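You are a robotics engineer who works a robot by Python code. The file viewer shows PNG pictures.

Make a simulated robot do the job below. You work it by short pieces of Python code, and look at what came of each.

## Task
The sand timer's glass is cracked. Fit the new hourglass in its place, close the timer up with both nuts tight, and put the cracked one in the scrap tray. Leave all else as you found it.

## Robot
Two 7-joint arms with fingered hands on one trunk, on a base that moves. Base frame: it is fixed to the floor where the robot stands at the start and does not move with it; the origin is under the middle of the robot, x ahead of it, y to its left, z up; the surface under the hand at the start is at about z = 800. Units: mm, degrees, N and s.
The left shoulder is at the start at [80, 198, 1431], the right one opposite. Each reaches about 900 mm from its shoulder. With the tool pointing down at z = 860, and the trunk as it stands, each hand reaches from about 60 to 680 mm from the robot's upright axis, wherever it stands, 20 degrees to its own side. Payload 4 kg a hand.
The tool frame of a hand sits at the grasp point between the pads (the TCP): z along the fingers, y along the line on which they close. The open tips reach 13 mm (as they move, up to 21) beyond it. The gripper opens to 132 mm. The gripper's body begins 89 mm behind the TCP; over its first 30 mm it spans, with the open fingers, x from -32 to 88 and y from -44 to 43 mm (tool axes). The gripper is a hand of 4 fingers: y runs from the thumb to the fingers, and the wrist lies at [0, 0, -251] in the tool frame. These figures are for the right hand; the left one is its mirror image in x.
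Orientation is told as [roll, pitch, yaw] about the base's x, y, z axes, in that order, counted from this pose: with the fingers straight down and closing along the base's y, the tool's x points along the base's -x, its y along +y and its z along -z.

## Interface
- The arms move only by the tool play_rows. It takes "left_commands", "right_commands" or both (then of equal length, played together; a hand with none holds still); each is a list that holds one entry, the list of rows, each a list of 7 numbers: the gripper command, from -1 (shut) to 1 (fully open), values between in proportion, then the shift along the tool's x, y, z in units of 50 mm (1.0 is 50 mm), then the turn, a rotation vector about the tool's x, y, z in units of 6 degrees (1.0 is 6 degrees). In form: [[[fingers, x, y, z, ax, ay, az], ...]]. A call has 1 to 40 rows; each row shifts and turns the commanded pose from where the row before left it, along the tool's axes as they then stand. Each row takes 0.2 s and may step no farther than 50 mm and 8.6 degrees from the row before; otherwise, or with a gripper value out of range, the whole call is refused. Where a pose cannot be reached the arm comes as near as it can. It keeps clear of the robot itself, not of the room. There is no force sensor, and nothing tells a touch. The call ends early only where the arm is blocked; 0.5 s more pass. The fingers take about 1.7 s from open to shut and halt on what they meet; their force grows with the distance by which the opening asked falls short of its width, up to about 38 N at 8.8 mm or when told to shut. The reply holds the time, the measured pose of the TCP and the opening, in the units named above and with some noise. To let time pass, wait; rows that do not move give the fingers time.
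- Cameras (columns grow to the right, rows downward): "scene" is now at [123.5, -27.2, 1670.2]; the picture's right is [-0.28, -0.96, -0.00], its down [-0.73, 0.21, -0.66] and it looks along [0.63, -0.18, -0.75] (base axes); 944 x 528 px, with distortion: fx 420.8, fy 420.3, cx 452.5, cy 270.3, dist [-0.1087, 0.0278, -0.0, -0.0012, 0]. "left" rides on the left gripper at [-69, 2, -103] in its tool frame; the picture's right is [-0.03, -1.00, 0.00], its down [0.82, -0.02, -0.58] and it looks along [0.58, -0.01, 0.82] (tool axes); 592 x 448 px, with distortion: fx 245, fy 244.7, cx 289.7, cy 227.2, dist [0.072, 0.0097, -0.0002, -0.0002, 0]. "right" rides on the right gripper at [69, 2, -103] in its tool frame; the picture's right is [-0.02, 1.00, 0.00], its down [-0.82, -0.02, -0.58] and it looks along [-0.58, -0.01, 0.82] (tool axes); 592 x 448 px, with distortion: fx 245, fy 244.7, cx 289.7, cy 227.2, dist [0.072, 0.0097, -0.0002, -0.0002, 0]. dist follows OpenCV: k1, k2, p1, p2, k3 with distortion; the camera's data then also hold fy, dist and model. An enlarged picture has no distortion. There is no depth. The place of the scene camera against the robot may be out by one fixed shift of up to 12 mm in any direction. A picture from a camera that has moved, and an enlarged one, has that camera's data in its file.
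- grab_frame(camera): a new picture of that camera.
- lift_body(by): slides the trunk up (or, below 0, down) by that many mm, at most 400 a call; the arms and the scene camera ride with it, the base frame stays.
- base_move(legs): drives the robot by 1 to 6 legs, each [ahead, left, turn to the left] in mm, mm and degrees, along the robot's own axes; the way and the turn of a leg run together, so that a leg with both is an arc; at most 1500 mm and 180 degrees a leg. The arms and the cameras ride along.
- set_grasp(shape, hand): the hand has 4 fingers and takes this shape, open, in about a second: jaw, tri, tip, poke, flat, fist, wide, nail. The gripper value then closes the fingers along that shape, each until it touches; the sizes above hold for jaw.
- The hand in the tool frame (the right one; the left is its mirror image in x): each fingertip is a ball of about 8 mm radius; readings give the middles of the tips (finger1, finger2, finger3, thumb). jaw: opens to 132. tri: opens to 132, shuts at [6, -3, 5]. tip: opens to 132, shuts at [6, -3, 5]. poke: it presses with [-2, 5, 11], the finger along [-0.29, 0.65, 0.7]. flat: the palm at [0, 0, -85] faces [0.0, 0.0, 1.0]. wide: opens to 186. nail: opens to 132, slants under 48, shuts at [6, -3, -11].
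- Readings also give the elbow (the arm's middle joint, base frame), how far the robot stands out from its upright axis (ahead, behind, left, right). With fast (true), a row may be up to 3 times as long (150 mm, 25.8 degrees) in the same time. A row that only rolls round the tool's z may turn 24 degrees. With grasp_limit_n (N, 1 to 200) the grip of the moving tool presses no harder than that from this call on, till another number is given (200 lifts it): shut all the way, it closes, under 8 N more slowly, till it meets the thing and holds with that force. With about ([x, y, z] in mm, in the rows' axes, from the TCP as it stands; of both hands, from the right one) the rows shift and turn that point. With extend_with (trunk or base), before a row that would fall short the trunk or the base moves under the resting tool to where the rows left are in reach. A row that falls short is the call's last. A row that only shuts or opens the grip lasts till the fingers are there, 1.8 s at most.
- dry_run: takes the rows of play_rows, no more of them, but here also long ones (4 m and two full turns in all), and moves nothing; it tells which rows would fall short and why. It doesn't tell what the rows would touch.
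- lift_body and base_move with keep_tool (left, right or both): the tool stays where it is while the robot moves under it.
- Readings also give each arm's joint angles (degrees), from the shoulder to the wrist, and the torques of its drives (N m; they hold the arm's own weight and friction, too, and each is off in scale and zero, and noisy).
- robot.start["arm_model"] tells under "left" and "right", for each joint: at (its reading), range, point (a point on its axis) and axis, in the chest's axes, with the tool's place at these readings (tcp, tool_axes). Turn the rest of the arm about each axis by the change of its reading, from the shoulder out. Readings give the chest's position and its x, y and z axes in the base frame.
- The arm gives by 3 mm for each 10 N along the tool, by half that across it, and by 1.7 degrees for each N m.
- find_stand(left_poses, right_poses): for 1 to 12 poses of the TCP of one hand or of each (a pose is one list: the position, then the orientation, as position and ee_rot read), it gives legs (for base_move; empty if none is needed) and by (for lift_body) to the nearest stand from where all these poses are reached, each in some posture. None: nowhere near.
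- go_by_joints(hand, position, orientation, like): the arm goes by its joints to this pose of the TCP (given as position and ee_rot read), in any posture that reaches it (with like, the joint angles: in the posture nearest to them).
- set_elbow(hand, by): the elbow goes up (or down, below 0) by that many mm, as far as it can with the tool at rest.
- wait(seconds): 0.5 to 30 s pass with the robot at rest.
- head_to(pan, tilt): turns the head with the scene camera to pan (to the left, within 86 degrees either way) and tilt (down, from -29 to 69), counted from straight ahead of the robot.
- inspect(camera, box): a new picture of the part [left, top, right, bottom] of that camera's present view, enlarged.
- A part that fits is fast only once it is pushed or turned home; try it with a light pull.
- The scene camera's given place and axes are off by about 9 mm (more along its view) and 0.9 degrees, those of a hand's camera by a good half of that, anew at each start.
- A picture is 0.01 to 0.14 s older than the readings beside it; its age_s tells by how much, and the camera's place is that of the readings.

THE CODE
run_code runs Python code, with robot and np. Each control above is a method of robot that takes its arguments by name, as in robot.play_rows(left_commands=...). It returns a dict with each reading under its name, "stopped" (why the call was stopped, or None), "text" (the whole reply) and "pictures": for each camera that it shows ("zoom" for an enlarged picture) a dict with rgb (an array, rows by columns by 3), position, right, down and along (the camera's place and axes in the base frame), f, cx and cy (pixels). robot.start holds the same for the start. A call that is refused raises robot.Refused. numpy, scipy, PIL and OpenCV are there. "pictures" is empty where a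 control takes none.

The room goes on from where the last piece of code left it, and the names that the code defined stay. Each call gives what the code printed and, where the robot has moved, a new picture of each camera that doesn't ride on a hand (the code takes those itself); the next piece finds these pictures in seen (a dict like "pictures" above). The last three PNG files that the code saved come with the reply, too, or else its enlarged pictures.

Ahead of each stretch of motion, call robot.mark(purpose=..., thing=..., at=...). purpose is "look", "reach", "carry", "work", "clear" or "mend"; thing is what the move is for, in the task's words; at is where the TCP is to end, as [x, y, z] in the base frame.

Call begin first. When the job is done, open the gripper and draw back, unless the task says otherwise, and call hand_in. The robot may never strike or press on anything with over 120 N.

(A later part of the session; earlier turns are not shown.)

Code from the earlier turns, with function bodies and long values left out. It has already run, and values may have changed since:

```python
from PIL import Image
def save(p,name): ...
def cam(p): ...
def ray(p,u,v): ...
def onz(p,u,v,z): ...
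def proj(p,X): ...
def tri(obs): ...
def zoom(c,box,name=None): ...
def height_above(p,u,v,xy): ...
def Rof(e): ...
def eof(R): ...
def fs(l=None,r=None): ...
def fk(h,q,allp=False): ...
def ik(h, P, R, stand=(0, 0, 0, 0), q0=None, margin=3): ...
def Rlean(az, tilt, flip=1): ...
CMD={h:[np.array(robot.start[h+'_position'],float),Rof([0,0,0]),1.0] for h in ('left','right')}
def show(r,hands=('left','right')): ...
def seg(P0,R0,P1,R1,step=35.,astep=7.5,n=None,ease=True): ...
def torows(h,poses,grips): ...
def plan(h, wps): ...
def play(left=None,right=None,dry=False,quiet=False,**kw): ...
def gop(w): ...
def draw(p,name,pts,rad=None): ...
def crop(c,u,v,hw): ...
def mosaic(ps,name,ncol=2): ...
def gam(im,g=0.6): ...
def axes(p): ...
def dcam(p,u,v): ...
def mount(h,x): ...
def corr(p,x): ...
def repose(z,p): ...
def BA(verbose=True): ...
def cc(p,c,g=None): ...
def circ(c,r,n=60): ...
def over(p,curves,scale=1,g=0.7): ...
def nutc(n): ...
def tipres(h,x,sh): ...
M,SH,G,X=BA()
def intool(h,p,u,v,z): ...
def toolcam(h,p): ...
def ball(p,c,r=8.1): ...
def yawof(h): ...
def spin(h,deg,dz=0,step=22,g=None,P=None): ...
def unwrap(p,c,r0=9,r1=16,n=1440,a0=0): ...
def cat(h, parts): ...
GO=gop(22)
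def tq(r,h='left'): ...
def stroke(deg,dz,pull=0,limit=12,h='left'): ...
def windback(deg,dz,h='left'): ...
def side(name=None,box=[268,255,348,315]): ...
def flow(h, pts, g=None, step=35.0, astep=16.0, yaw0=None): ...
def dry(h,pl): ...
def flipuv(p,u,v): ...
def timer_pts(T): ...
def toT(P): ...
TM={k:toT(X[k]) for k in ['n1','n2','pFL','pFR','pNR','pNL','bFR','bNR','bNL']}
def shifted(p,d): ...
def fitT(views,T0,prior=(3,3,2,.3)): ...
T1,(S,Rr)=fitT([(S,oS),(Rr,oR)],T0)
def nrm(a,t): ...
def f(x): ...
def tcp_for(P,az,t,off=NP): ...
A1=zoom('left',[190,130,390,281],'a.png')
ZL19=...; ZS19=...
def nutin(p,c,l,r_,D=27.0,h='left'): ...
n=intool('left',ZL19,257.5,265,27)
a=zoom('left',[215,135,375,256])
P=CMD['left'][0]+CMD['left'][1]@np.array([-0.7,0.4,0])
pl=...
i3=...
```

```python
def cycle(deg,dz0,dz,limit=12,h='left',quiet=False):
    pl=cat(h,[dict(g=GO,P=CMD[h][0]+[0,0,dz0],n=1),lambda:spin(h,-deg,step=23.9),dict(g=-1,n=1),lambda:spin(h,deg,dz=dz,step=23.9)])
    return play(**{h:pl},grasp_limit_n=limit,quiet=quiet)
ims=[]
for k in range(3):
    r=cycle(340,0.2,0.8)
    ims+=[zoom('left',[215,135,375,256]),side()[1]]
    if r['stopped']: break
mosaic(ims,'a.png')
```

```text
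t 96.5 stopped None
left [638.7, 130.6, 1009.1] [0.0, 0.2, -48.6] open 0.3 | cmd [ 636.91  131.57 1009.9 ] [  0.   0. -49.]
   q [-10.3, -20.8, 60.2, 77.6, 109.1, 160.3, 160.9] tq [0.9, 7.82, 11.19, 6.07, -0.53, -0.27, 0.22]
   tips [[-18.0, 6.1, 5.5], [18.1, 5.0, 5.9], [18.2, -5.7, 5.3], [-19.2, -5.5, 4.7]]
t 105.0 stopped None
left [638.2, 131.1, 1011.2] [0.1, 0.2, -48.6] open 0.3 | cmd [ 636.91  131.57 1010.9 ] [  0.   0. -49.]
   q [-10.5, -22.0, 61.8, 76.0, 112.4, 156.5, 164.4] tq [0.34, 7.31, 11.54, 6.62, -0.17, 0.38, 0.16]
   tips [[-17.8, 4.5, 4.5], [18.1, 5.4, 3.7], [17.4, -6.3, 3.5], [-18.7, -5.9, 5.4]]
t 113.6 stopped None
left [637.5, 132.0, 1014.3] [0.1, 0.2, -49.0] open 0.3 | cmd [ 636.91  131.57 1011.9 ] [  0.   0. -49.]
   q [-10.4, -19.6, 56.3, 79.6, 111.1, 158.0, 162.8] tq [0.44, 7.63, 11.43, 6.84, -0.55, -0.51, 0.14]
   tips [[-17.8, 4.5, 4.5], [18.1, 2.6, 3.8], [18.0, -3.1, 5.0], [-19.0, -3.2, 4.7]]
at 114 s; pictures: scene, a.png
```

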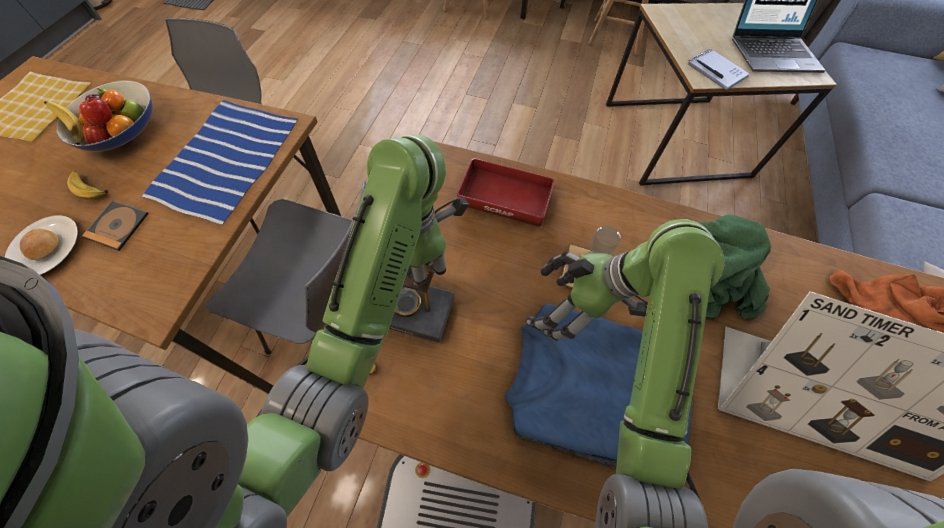

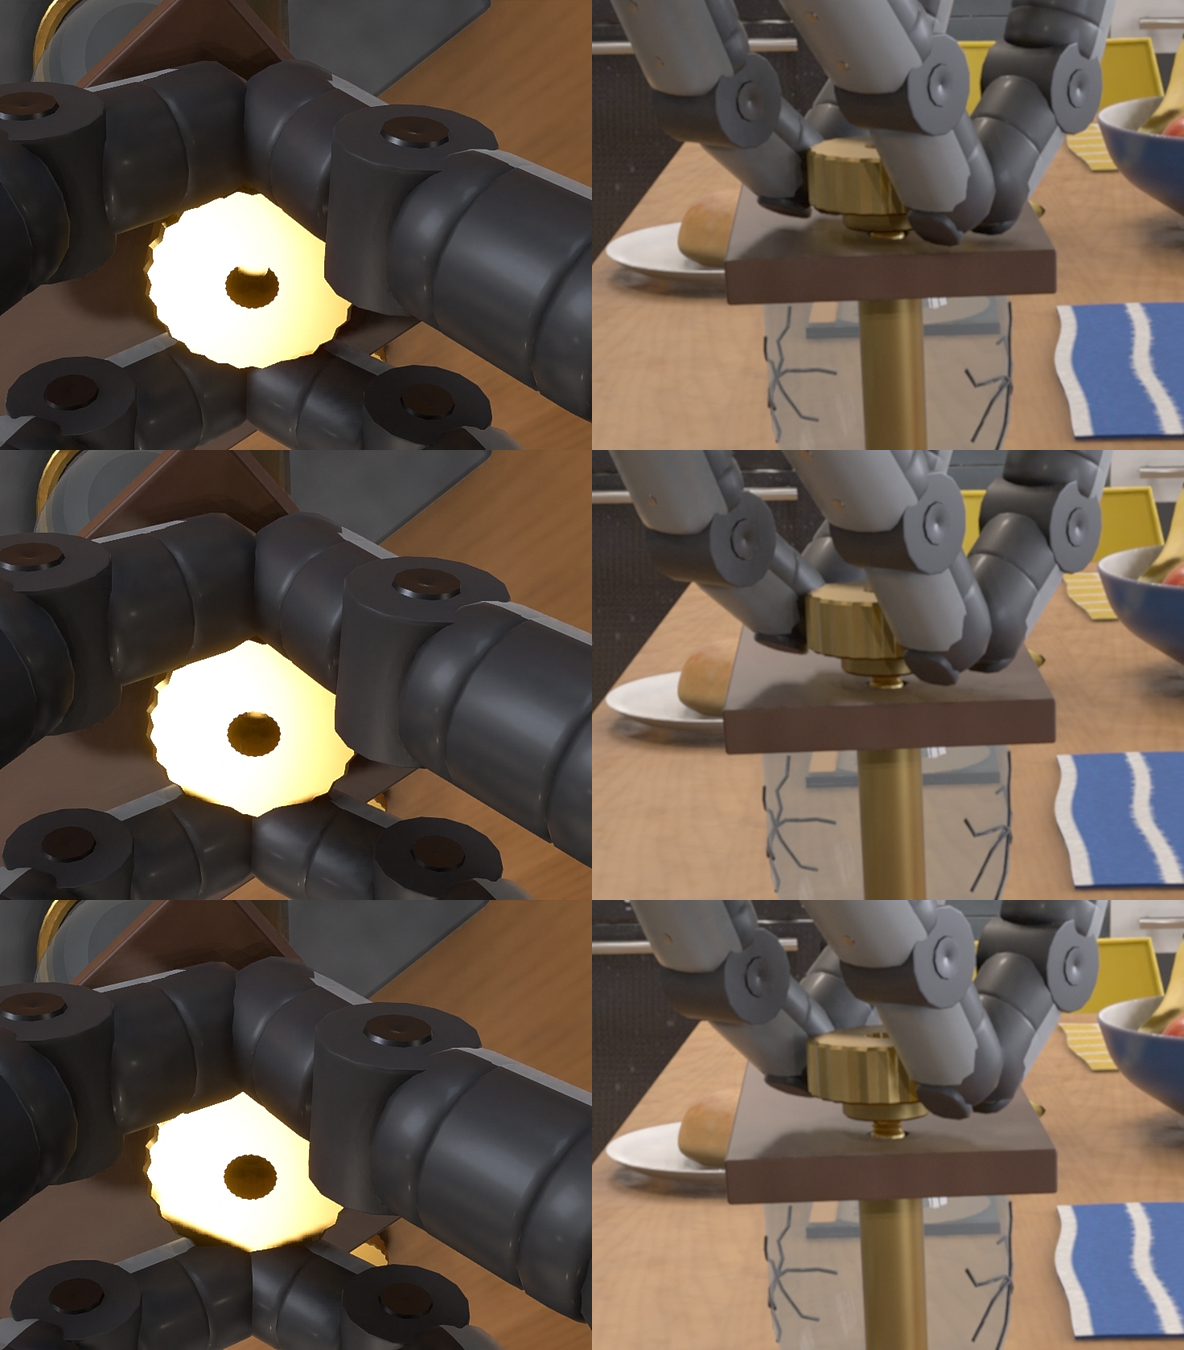

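```python
def orbit(h,C,yaw_a,yaw_b,xa,xb,za,zb,g,step=15):
    # the point (x,0) of the tool stays on the upright axis through C
    n=max(1,int(np.ceil(abs(yaw_b-yaw_a)/step))); po=[]
    for i in range(1,n+1):
        t=i/n; R=Rlean(yaw_a+(yaw_b-yaw_a)*t,0); x=xa+(xb-xa)*t
        P=np.array([C[0],C[1],za+(zb-za)*t])-R@np.array([x,0,0]); po.append((P,R))
    return po,[g]*n
C2=CMD['left'][0][:2].copy(); z=CMD['left'][0][2]
pl=cat('left',[dict(g=gop(36),n=1),lambda:orbit('left',C2,311,131,0,0,z,1011.7,gop(36),23),lambda:orbit('left',C2,131,-10,0,18,1011.7,1011.7,gop(36),21)])
if dry('left',pl):
    r=play(left=pl,fast=True)
    a=zoom('left',[190,130,390,281]); p3,i3=side(); mosaic([a,i3],'a.png')
```

```text
16 every row is in reach
t 118.1 stopped None
left [655.5, 128.1, 1015.6] [0.3, 0.2, -9.8] open 37.2 | cmd [ 654.64  128.45 1011.7 ] [  0.   0. -10.]
   q [-10.5, -30.2, 88.1, 46.5, 131.4, 132.1, -137.7] tq [-0.3, 7.54, 12.82, 6.18, -0.04, 0.06, 0.09]
   tips [[-18.3, 26.4, 4.8], [18.3, 25.0, 4.5], [17.8, -26.0, 5.2], [-18.3, -26.2, 4.8]]
at 118 s; pictures: scene, a.png
```

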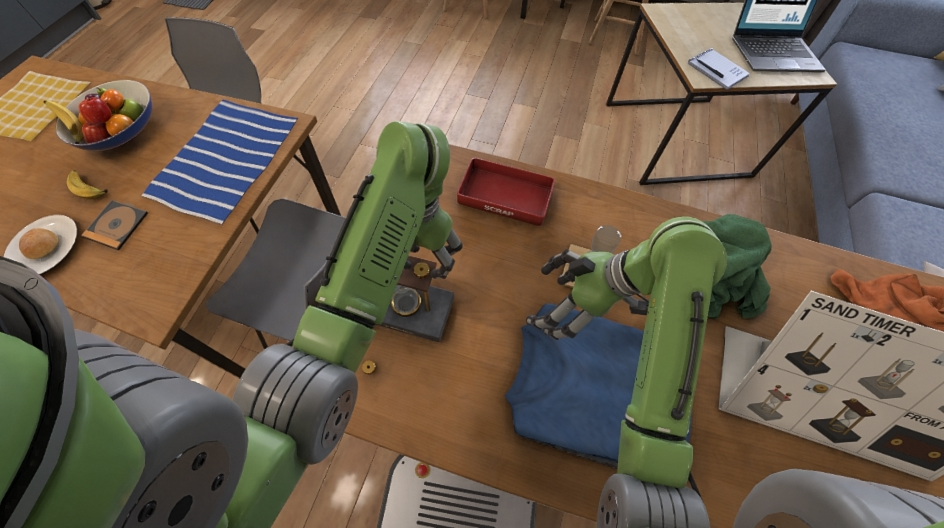

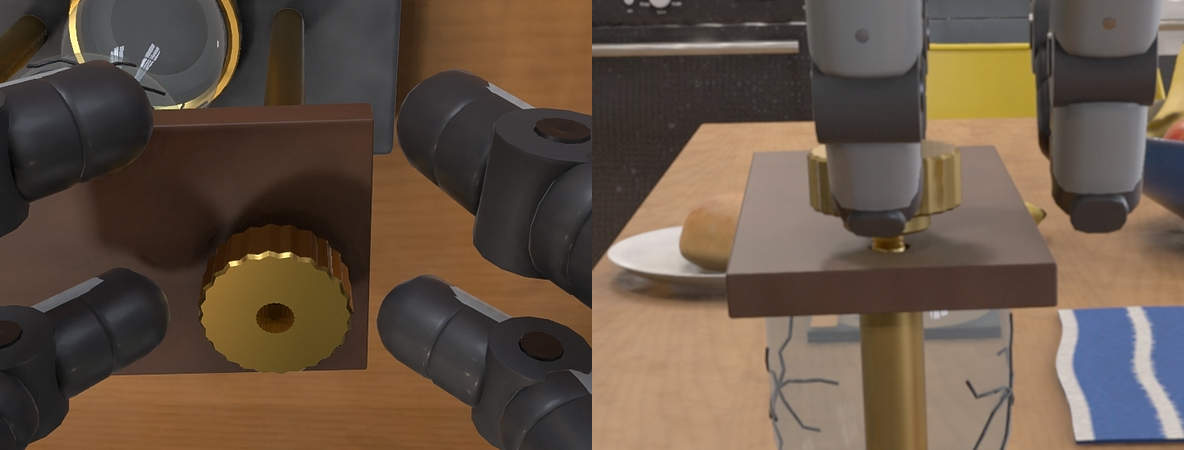

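```python
print(r['chest position'],r['right_position'])
print(nutin(a,(275,318),(199.5,316),(354,318)))
for z in (2,3,4,5,6): print(intool('left',a,275,318,z))
for z in (20,21,22,23,24): p_=intool('left',a,373,120,z); q_=intool('left',a,367,369,z); print(z,p_,q_,np.linalg.norm(p_-q_))
```

```text
[201.5, -0.3, 1430.9] [617.3, -90.0, 1012.4]
[18.47 -0.31  5.85]
[15.5  -0.36  2.  ]
[16.27 -0.35  3.  ]
[17.04 -0.34  4.  ]
[17.81 -0.32  5.  ]
[18.58 -0.31  6.  ]
20 [-12.63 -16.    20.  ] [ 42.4  -19.58  20.  ] 55.14921531046375
21 [-12.22 -16.12  21.  ] [ 43.28 -19.73  21.  ] 55.62489682661798
22 [-11.81 -16.24  22.  ] [ 44.17 -19.88  22.  ] 56.10057834277222
23 [-11.41 -16.37  23.  ] [ 45.05 -20.04  23.  ] 56.576259858926456
24 [-11.   -16.49  24.  ] [ 45.94 -20.19  24.  ] 57.05194137508069
at 118 s; pictures: none, as the robot has not moved
```

```python
C2=(CMD['left'][0]+CMD['left'][1]@np.array([17.9,-0.3,0]))[:2]; z=CMD['left'][0][2]-4.5
r=play(left=cat('left',[lambda:orbit('left',C2,-10,-10,18,18,z,z,gop(33)),dict(g=-1,n=1)]),grasp_limit_n=14)
a=zoom('left',[190,130,390,281]); p3,i3=side(); mosaic([a,i3],'a.png')
```

```text
t 121.9 stopped None
left [655.6, 127.1, 1009.6] [0.3, 0.2, -9.8] open 3.8 | cmd [ 654.68  128.13 1007.2 ] [  0.   0. -10.]
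   q [-10.5, -29.9, 87.1, 46.7, 131.9, 131.1, -137.0] tq [-0.51, 6.51, 11.46, 5.36, 0.33, 0.56, 0.14]
   tips [[-17.8, 6.6, 5.4], [18.5, 18.1, 5.0], [17.3, -19.3, 3.7], [-18.4, -2.0, 5.6]]
at 122 s; pictures: scene, a.png
```

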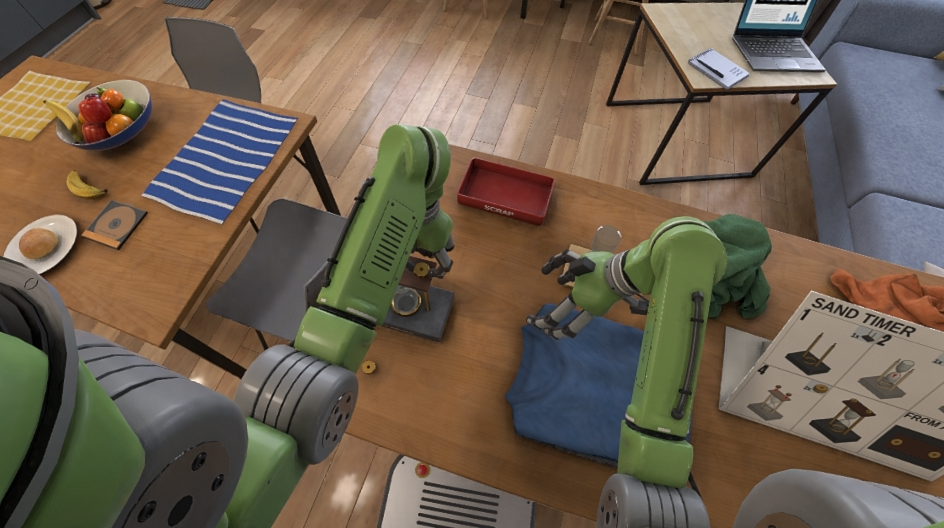

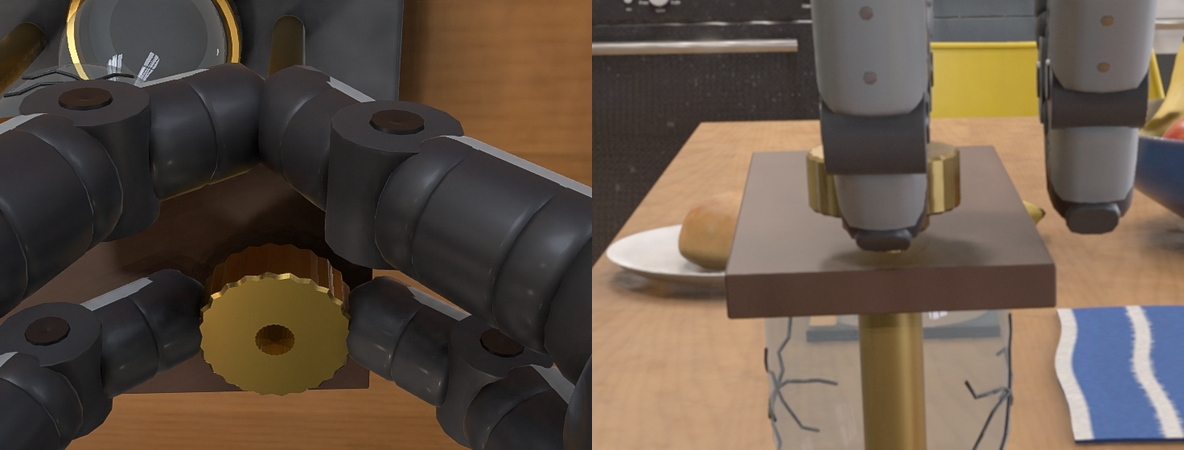

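```python
print(intool('left',a,274,339,0.7))
z=CMD['left'][0][2]
pl=cat('left',[lambda:orbit('left',C2,-10,300,18,18,z,z+1.5,-1,15.5),lambda:orbit('left',C2,300,300,18,18,z+1.5,z+1.5,-1),lambda:orbit('left',C2,300,300,18,18,z+5,z+5,-1)])
if dry('left',pl):
    r=play(left=pl,fast=True); print(r['chest position'])
    a=zoom('left',[190,130,390,281]); p3,i3=side(); mosaic([a,i3],'a.png')
```

```text
[18.99 -0.26  0.7 ]
22 every row is in reach
t 126.5 stopped None
left [647.0, 115.2, 1014.0] [0.0, 0.6, -59.7] open 3.8 | cmd [ 645.96  115.67 1012.2 ] [  0.   0. -60.]
   q [-12.8, -16.5, 55.2, 77.7, 110.5, 158.4, 153.9] tq [-0.4, 7.17, 11.1, 6.49, 0.39, 0.65, 0.12]
   tips [[-17.8, 6.6, 5.4], [18.5, 18.1, 5.0], [17.3, -19.3, 3.7], [-18.4, -2.0, 5.6]]
[203.4, -1.0, 1432.7]
at 127 s; pictures: scene, a.png
```

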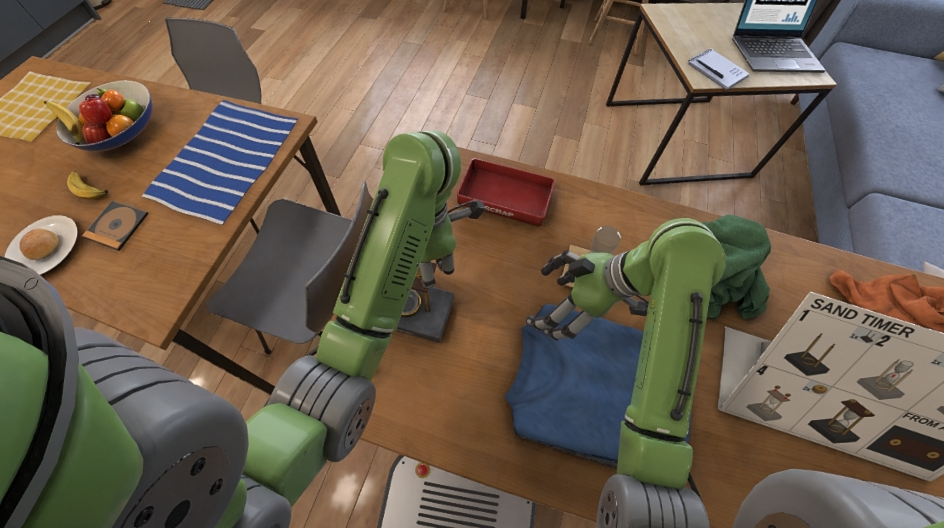

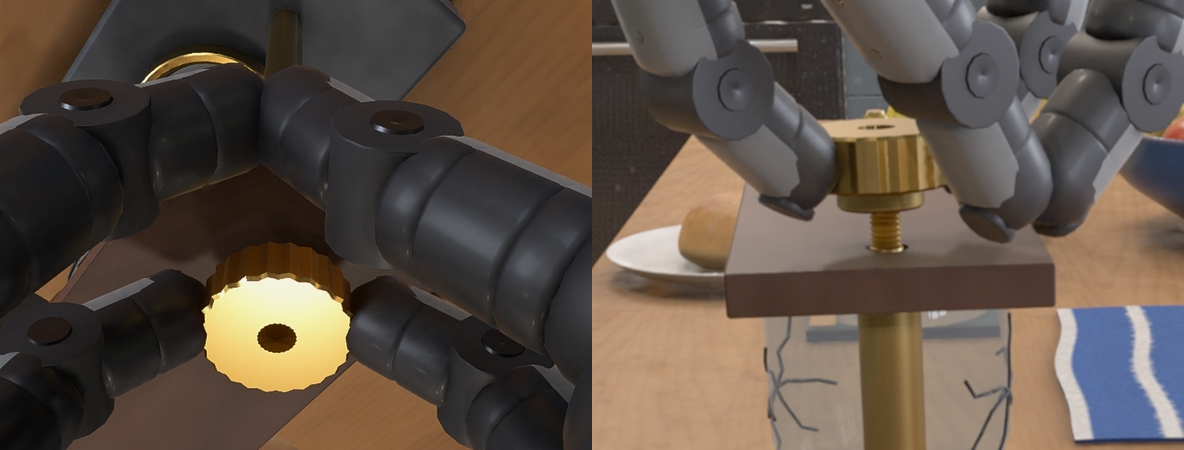

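```python
NP2=np.array([18.7,-0.3,0.7])
robot.mark(purpose='carry',thing='second nut',at=[float(x) for x in tcp_for((505,125,814),150,0,NP2)[:3]])
r=play(left=[dict(P=CMD['left'][0]+[0,0,6],n=2),dict(P=CMD['left'][0]+[0,0,22],n=2)])
a=zoom('left',[190,130,390,281]); p3,i3=side(box=[268,265,348,325]); mosaic([a,i3],'a.png')
```

```text
t 127.8 stopped None
left [647.1, 116.8, 1036.0] [-0.1, 0.5, -59.8] open 3.8 | cmd [ 645.96  115.67 1034.2 ] [  0.   0. -60.]
   q [-12.7, -19.0, 63.2, 73.4, 106.3, 162.9, 149.5] tq [-0.25, 8.46, 12.12, 6.17, -0.12, 0.14, 0.14]
   tips [[-17.8, 6.6, 5.4], [18.0, 17.0, 4.3], [18.2, -20.4, 4.3], [-18.4, -2.0, 5.6]]
at 128 s; pictures: scene, a.png
```

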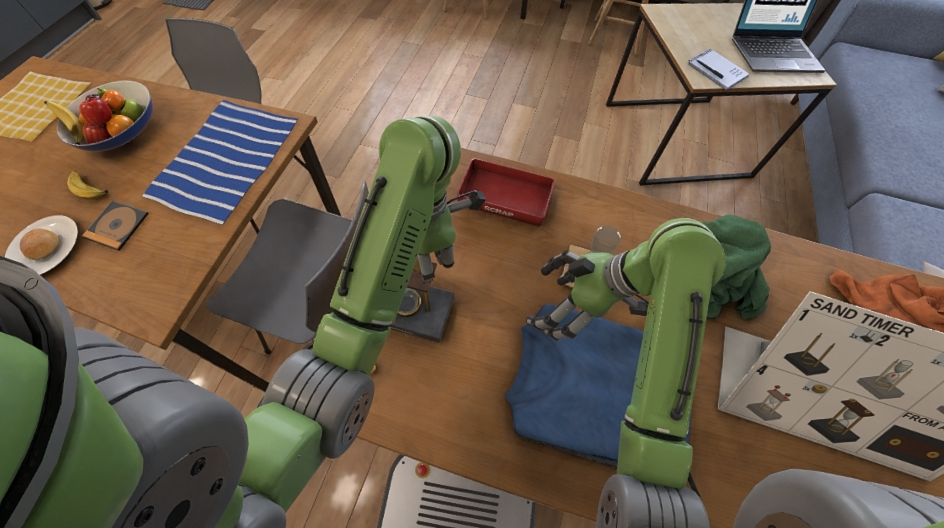

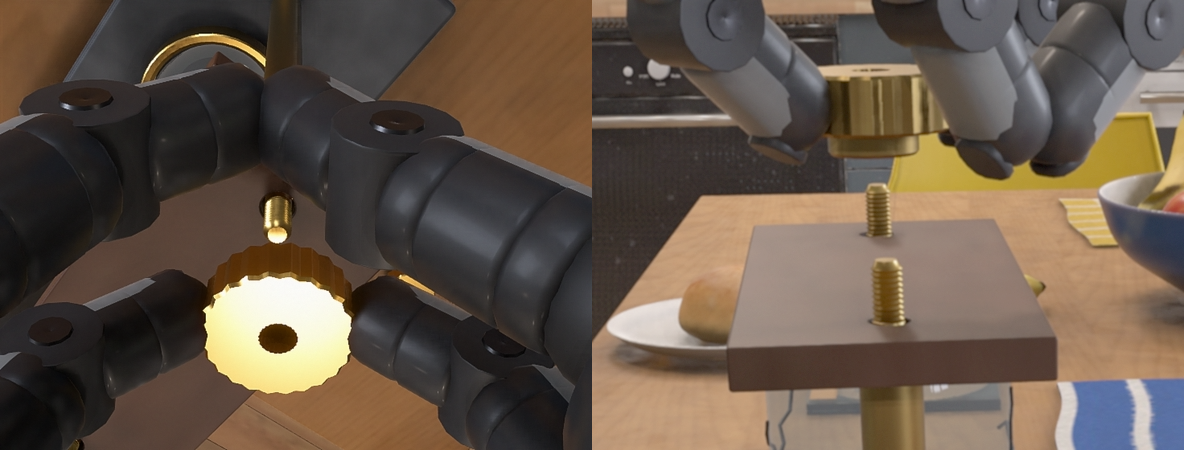

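```python
pts=[tcp_for((585,128,1036),270,0,NP2),tcp_for((525,126,985),215,0,NP2),tcp_for((505,125,885),160,0,NP2),tcp_for((505,125,826),150,0,NP2)]
pl=flow('left',pts,yaw0=300,astep=14,step=32)
if dry('left',pl):
    r=play(left=pl,fast=True)
    print(r['chest position'],r['right_position'])
    r=play(left=[dict(P=CMD['left'][0]-[0,0,8],n=2)])
    a=zoom('left',[190,130,390,281]); L20=robot.grab_frame(camera='left')['pictures']['left']; mosaic([a,L20],'a.png')
    R20=zoom('right',[335,140,415,200]); Image.fromarray(gam(R20['rgb'][::-1,::-1])).save('b.png')
```

```text
13 every row is in reach
t 130.9 stopped None
left [488.2, 133.8, 827.5] [0.1, -0.2, 150.3] open 3.8 | cmd [488.66 134.09 826.7 ] [  0.   0. 150.]
   q [-16.9, -49.5, 52.5, 82.3, 147.7, 103.2, 45.0] tq [-0.1, 0.39, 7.63, 6.55, -0.1, -0.01, 0.15]
   tips [[-17.8, 6.6, 5.4], [18.0, 17.0, 4.3], [17.5, -18.9, 3.7], [-18.4, -2.0, 5.6]]
[200.9, 0.2, 1416.1] [617.2, -89.9, 1012.6]
t 131.8 stopped None
left [487.8, 133.5, 818.3] [0.0, -0.1, 150.2] open 3.8 | cmd [488.66 134.09 818.7 ] [  0.   0. 150.]
   q [-17.0, -48.4, 51.0, 81.3, 148.6, 101.1, 46.0] tq [0.35, 0.57, 7.64, 7.0, 0.14, -0.1, 0.1]
   tips [[-17.8, 6.6, 5.4], [18.0, 17.0, 4.3], [17.5, -18.9, 3.7], [-18.4, -2.0, 5.6]]
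at 132 s; pictures: scene, a.png, b.png
```

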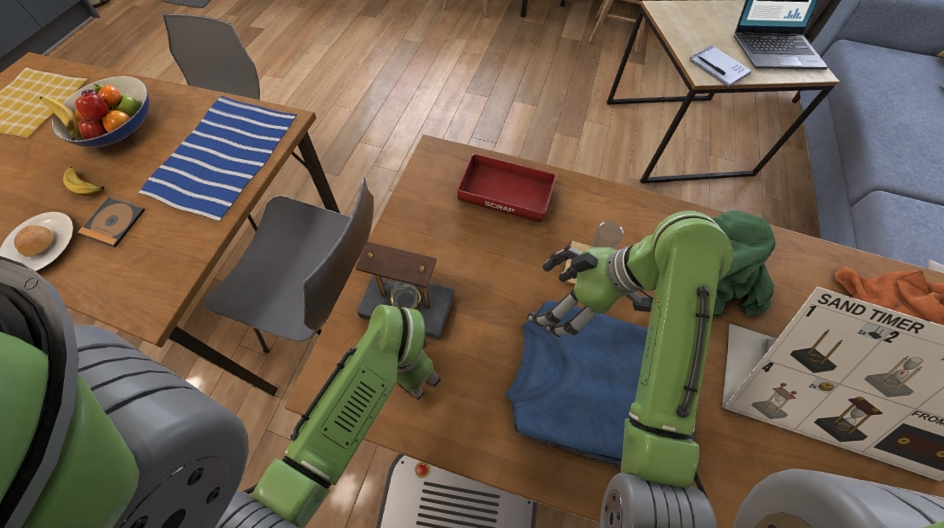

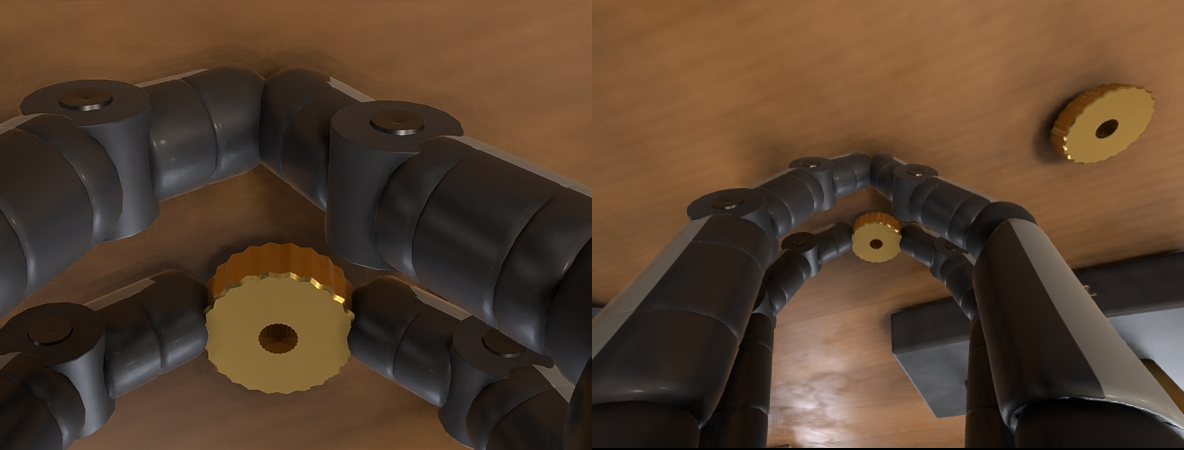

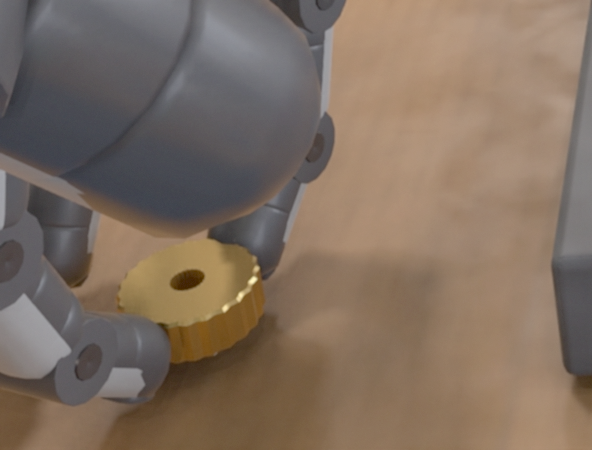

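```python
z1=crop('left',512,126,55); Lc=cc(L20,'left'); save(z1,'b.png')
Q=height_above(Lc,514.5,128,(499.7,226.7)); print(Q,'tool z of nut1 top',mount('left',M['left'])[0][2]+(Lc['position'][2]-Q[2]), Lc['position'])
w=timer_pts(T1); Q=height_above(Lc,300,353,w(TM['bNR'])[:2]); Q2=height_above(Lc,298,315,w(TM['bNR'])[:2]); print(Q,Q2)
r=play(left=[dict(P=CMD['left'][0]-[0,0,2.5],n=1)])
r=play(left=[dict(g=gop(38),n=1)])
A2=zoom('left',[190,130,390,281]); A2cmd=[CMD['left'][0].copy(),CMD['left'][1].copy()]; mosaic([a,A2],'a.png')
```

```text
[500.17 226.22 815.12] tool z of nut1 top 4.5634565848835535 [437.86 164.8  915.62]
[580.11  96.51 831.88] [579.93  96.12 804.48]
t 133.2 stopped None
left [488.9, 133.6, 817.4] [0.0, -0.1, 150.2] open 3.8 | cmd [488.66 134.09 816.2 ] [  0.   0. 150.]
   q [-16.9, -48.2, 50.8, 81.2, 148.6, 101.0, 46.0] tq [-0.29, 0.06, 7.95, 6.67, -0.09, 0.11, 0.19]
   tips [[-17.8, 6.6, 5.4], [18.0, 17.0, 4.3], [17.5, -18.9, 3.7], [-18.4, -2.0, 5.6]]
t 134.3 stopped None
left [488.4, 133.6, 817.9] [0.0, -0.1, 150.2] open 38.2 | cmd [488.66 134.09 816.2 ] [  0.   0. 150.]
   q [-16.9, -48.3, 50.9, 81.3, 148.6, 101.0, 46.0] tq [-0.05, -0.04, 7.48, 6.45, -0.01, -0.01, 0.17]
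   tips [[-18.4, 26.8, 5.9], [18.5, 27.7, 5.9], [17.6, -27.0, 5.2], [-17.6, -27.6, 4.9]]
at 134 s; pictures: scene, b.png, a.png
```

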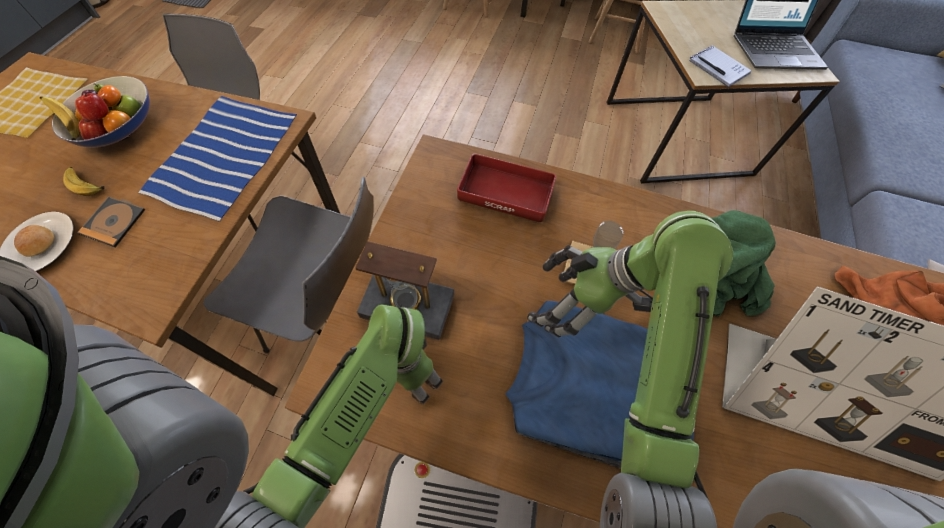

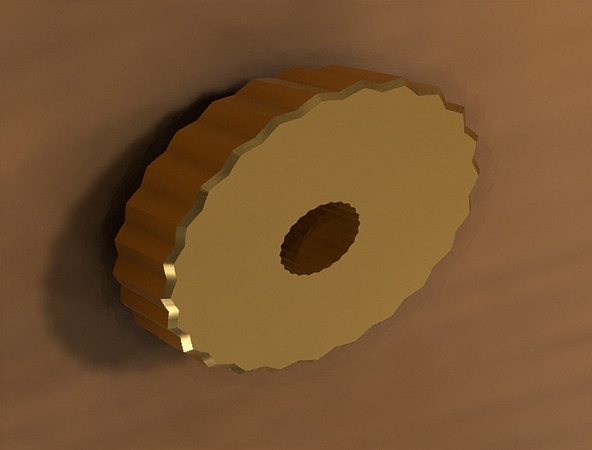

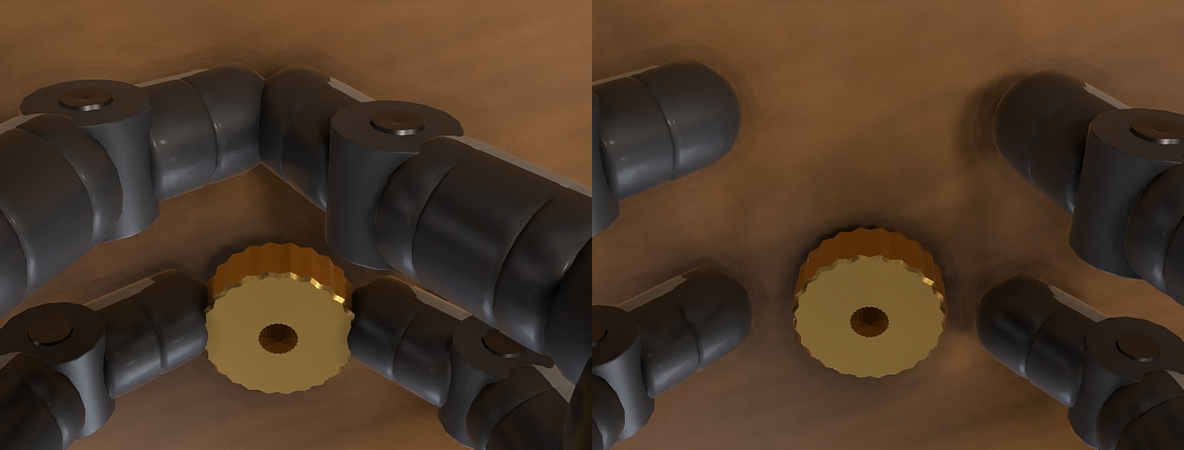

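```python
NUT2=A2cmd[0]+A2cmd[1]@np.array([19,-0.5,4.5]); print(NUT2)
robot.mark(purpose='reach',thing='top plate',at=[643,178.5,993])
P=CMD['left'][0]
pl=flow('left',[(P[0],P[1],860,150),(510,140,975,135),(570,160,1040,105),(643.5,178.3,1032,83.7)],yaw0=150,astep=8,step=38)
po,gr=pl; gr=[gop(38) if p[0][2]<860 else gop(78) for p in po]; pl=(po,gr)
if dry('left',pl):
    r=play(left=pl); print(r['chest position'],r['right_position'])
    ZL21=zoom('left',[150,50,430,330],'a.png'); p3,i3=side(box=[258,250,358,325]); Image.fromarray(i3).save('b.png')
```

```text
[505.36 125.02 811.7 ]
12 every row is in reach
t 137.3 stopped None
left [644.5, 177.9, 1036.5] [0.3, -0.3, 84.3] open 77.3 | cmd [ 643.5  178.3 1032. ] [ 0.   0.  83.7]
   q [-3.0, -32.3, 86.7, 57.0, 121.5, 145.4, -61.0] tq [-0.39, 6.49, 12.05, 6.58, 0.07, -0.16, 0.23]
   tips [[-17.5, 46.1, 5.7], [18.0, 46.5, 6.0], [18.3, -45.7, 5.0], [-17.7, -46.9, 5.0]]
[202.1, -0.7, 1420.0] [617.3, -90.2, 1009.8]
at 137 s; pictures: scene, a.png, b.png
```

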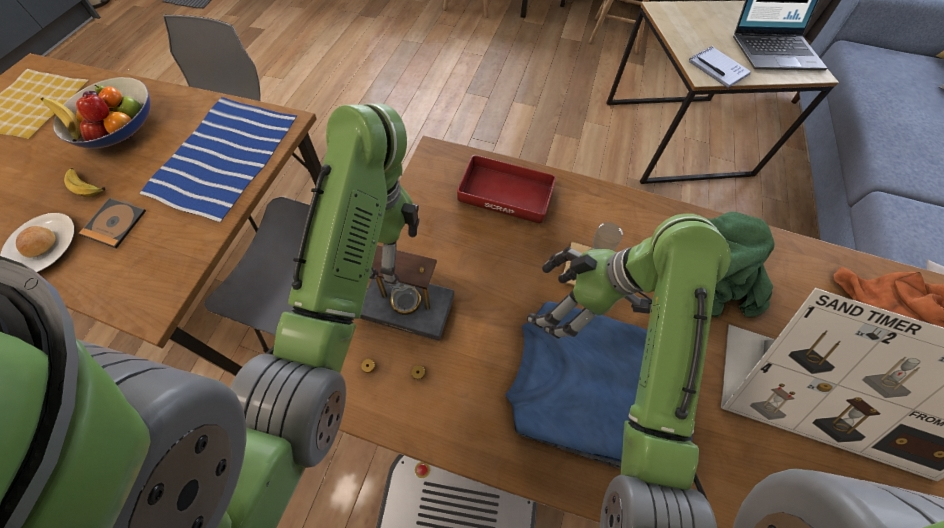

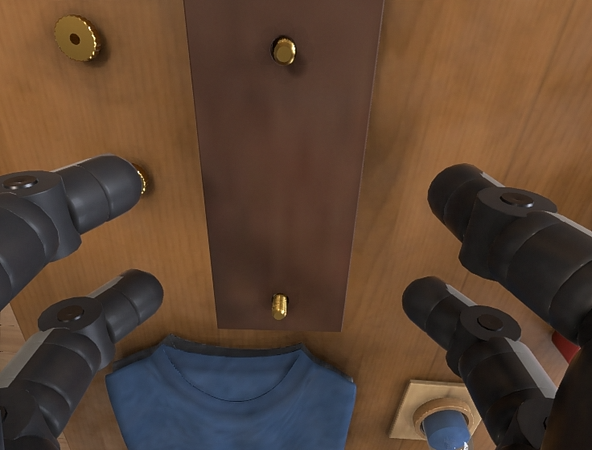

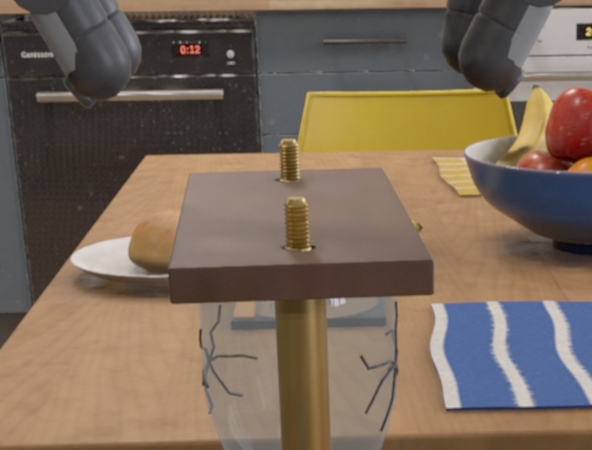

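```python
s1=crop('left',283,80,38); s2=crop('left',281,238,38); mosaic([s1,s2],'a.png')
for z in (41,43,45,47):
    a_=intool('left',ZL21,217,328,z); b_=intool('left',ZL21,342,332,z); c_=intool('left',ZL21,183,0,z); d_=intool('left',ZL21,385,0,z)
    t1=intool('left',ZL21,285,53,z-11.5); t2=intool('left',ZL21,279,315,z-11.5)
    print(z,a_,b_,c_,d_,'w',np.linalg.norm(a_-b_),'studs',t1,t2,np.linalg.norm(t1-t2))
```

```text
41 [63.19 30.34 41.  ] [ 64.16 -26.23  41.  ] [-58.18  29.38  41.  ] [-59.66 -26.66  41.  ] w 56.58252009597844 studs [-47.24   0.72  29.5 ] [45.19  2.08 29.5 ] 92.44087413113922
43 [64.99 30.81 43.  ] [ 65.97 -26.59  43.  ] [-58.15  29.83  43.  ] [-59.65 -27.02  43.  ] w 57.4089206955875 studs [-47.03   0.76  31.5 ] [46.87  2.14 31.5 ] 93.91477221224886
45 [66.79 31.28 45.  ] [ 67.79 -26.95  45.  ] [-58.13  30.29  45.  ] [-59.65 -27.39  45.  ] w 58.23532129519654 studs [-46.83   0.8   33.5 ] [48.55  2.2  33.5 ] 95.38867029335849
47 [68.59 31.75 47.  ] [ 69.6  -27.31  47.  ] [-58.1   30.74  47.  ] [-59.64 -27.75  47.  ] w 59.0617218948056 studs [-46.63   0.84  35.5 ] [50.23  2.26 35.5 ] 96.86256837446811
at 137 s; pictures: a.png
```

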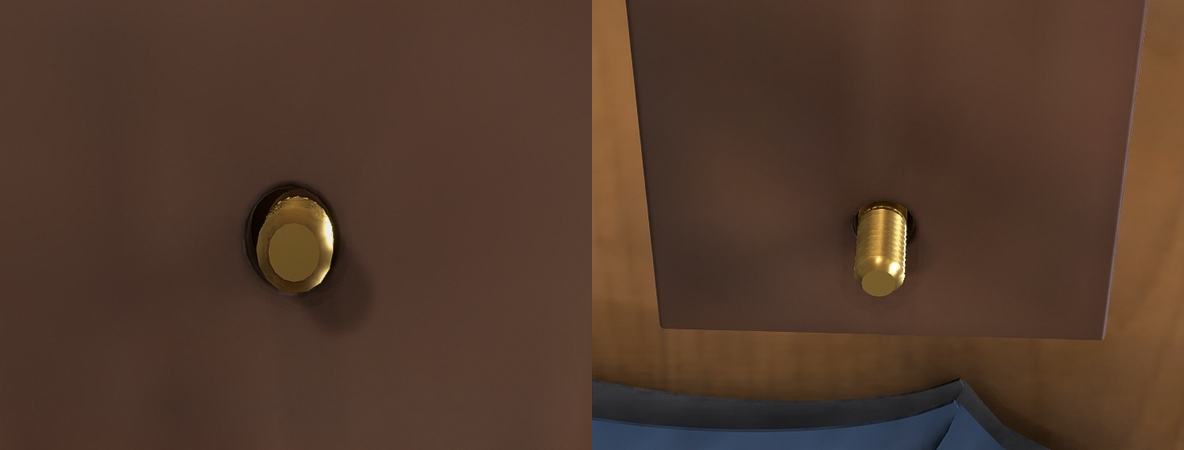

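```python
P=CMD['left'][0]+CMD['left'][1]@np.array([0.6,1.6,43.0])
r=play(left=[dict(P=P+[0,0,10],R=Rlean(83.2,0),n=2,g=gop(70)),dict(P=P,n=2)])
ZL22=zoom('left',[150,50,430,330]); p3,i3=side(box=[258,250,358,325]); mosaic([ZL22,i3],'a.png')
```

```text
t 138.5 stopped None
left [642.2, 177.0, 992.5] [0.3, -0.3, 83.6] open 69.9 | cmd [641.84 177.88 989.  ] [ 0.   0.  83.2]
   q [-3.4, -30.7, 76.7, 61.4, 127.6, 137.4, -55.0] tq [0.09, 6.13, 12.35, 6.74, -0.01, -0.06, 0.14]
   tips [[-18.2, 43.9, 5.0], [17.8, 43.2, 4.7], [18.5, -43.3, 5.1], [-17.7, -43.3, 5.6]]
at 139 s; pictures: scene, a.png
```

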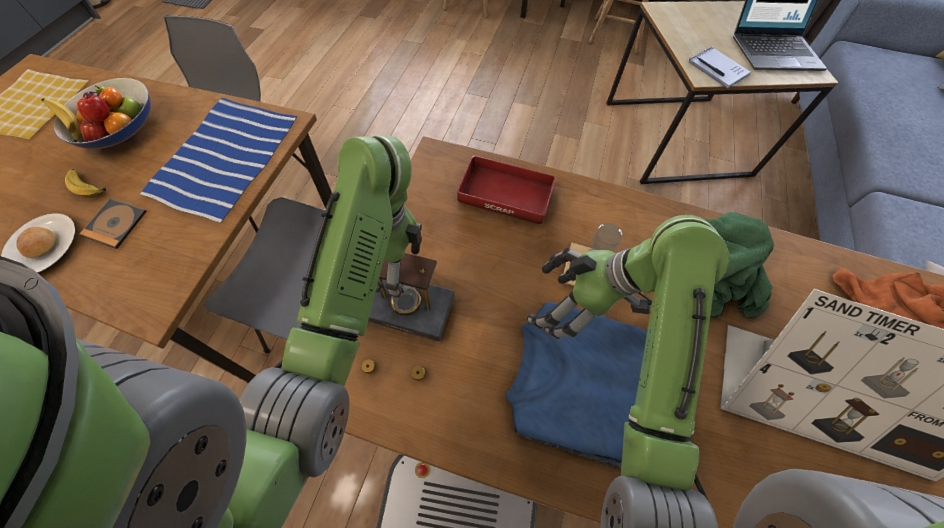

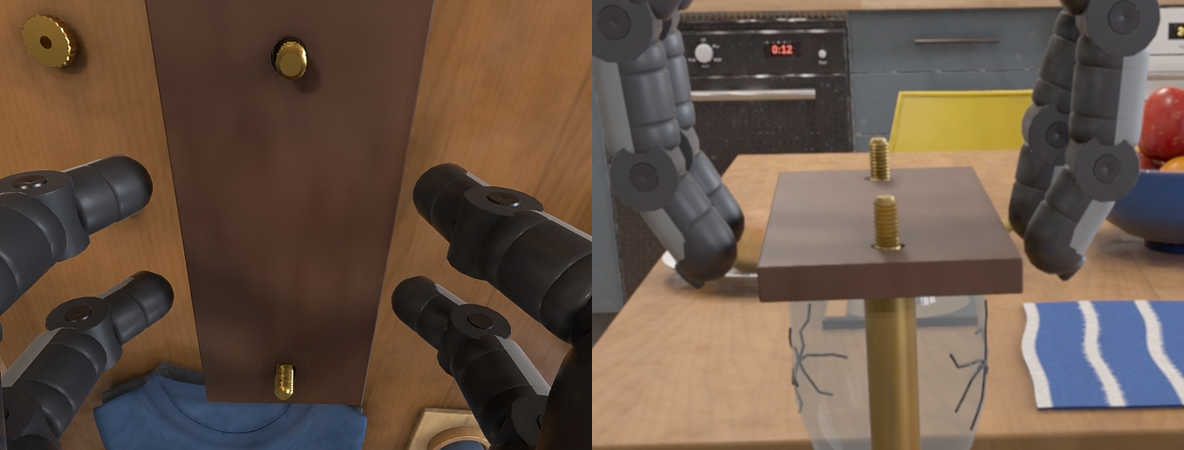

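```python
for z in (0,1.5,3):
    a_=intool('left',ZL22,207,402,z); b_=intool('left',ZL22,362,405,z); t1=intool('left',ZL22,291,62,z-11.5); t2=intool('left',ZL22,284,394,z-11.5)
    print(z,a_,b_,'w',np.linalg.norm(a_-b_),'studs',t1,t2,np.linalg.norm(t1-t2))
robot.mark(purpose='carry',thing='top plate',at=[715,350,1035])
r=play(left=[dict(g=gop(40),n=1)],grasp_limit_n=20)
def studs(): return crop('left',288,86,38),crop('left',282,285,38)
PL0=studs(); p3,i3=side(box=[258,250,358,325]); mosaic([PL0[0],PL0[1],i3],'a.png'); PLcmd=[CMD['left'][0].copy(),CMD['left'][1].copy()]; PLread=r
```

```text
0 [62.73 27.54  0.  ] [ 63.   -29.66   0.  ] w 57.199007494295195 studs [-50.01  -1.18 -11.5 ] [ 43.43  -0.83 -11.5 ] 93.44399977803383
1.5 [64.65 28.    1.5 ] [ 64.93 -30.09   1.5 ] w 58.0933263886929 studs [-49.83  -1.17 -10.  ] [ 45.27  -0.82 -10.  ] 95.10400137890113
3 [66.57 28.45  3.  ] [ 66.85 -30.53   3.  ] w 58.98764528309061 studs [-49.66  -1.17  -8.5 ] [47.11 -0.8  -8.5 ] 96.76400297976843
t 139.8 stopped None
left [642.4, 177.0, 992.4] [0.3, -0.4, 83.5] open 52.5 | cmd [641.84 177.88 989.  ] [ 0.   0.  83.2]
   q [-3.4, -30.8, 76.7, 61.4, 127.6, 137.3, -55.0] tq [0.12, 5.86, 12.16, 6.89, -0.01, 0.16, 0.22]
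   tips [[-18.0, 33.8, 5.2], [18.0, 34.0, 5.3], [17.9, -33.9, 4.7], [-17.6, -33.8, 5.1]]
at 140 s; pictures: scene, a.png
```

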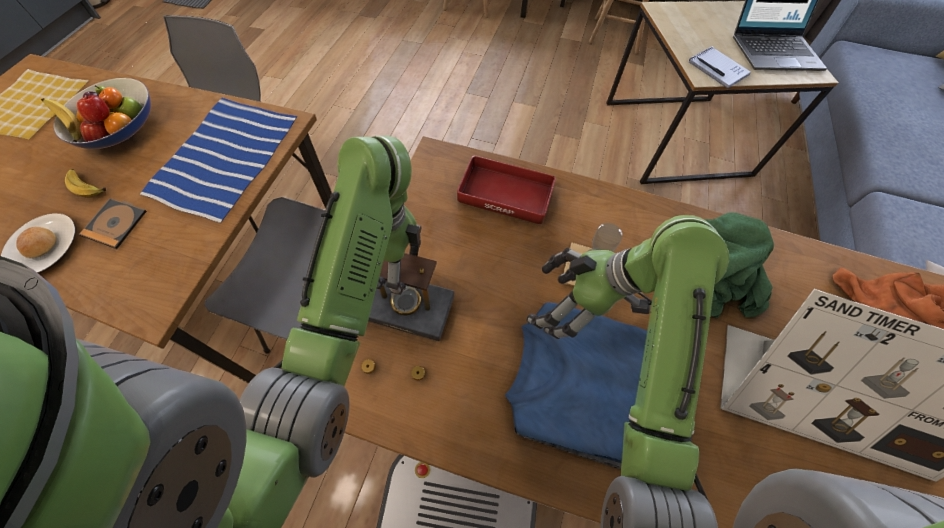

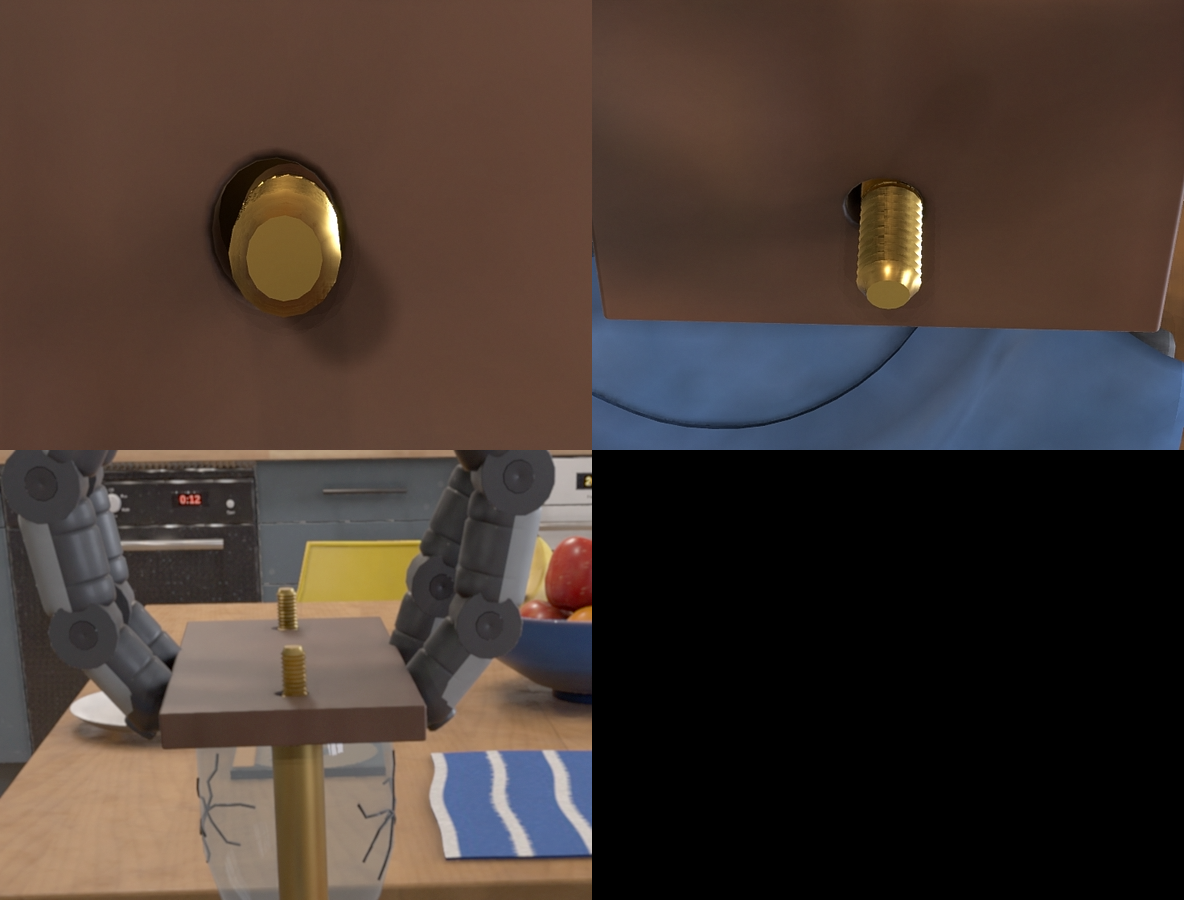

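```python
P=CMD['left'][0]+CMD['left'][1]@np.array([0,-0.7,0]); PLcmd[0]=P.copy()
r=play(left=[dict(P=P+[0,0,3],n=1),dict(P=P+[0,0,23],n=4),dict(P=P+[0,0,42],n=2)])
PL1=studs(); p3,i3=side(box=[258,250,358,325]); ZS23=zoom('scene',[340,235,460,345]); mosaic([PL1[0],PL1[1],i3,ZS23['rgb'][40:490,200:792]],'a.png'); PL1cmd=[CMD['left'][0].copy(),CMD['left'][1].copy()]
```

```text
t 141.5 stopped None
left [642.9, 176.8, 1034.6] [0.3, -0.3, 83.5] open 52.5 | cmd [ 642.54  177.8  1031.  ] [ 0.   0.  83.2]
   q [-3.2, -32.5, 85.6, 58.1, 121.8, 145.0, -61.0] tq [0.46, 7.37, 12.67, 6.82, -0.1, 0.02, 0.09]
   tips [[-18.0, 33.8, 5.2], [18.0, 34.0, 5.3], [17.9, -33.9, 4.7], [-17.6, -33.8, 5.1]]
at 142 s; pictures: scene, a.png
```

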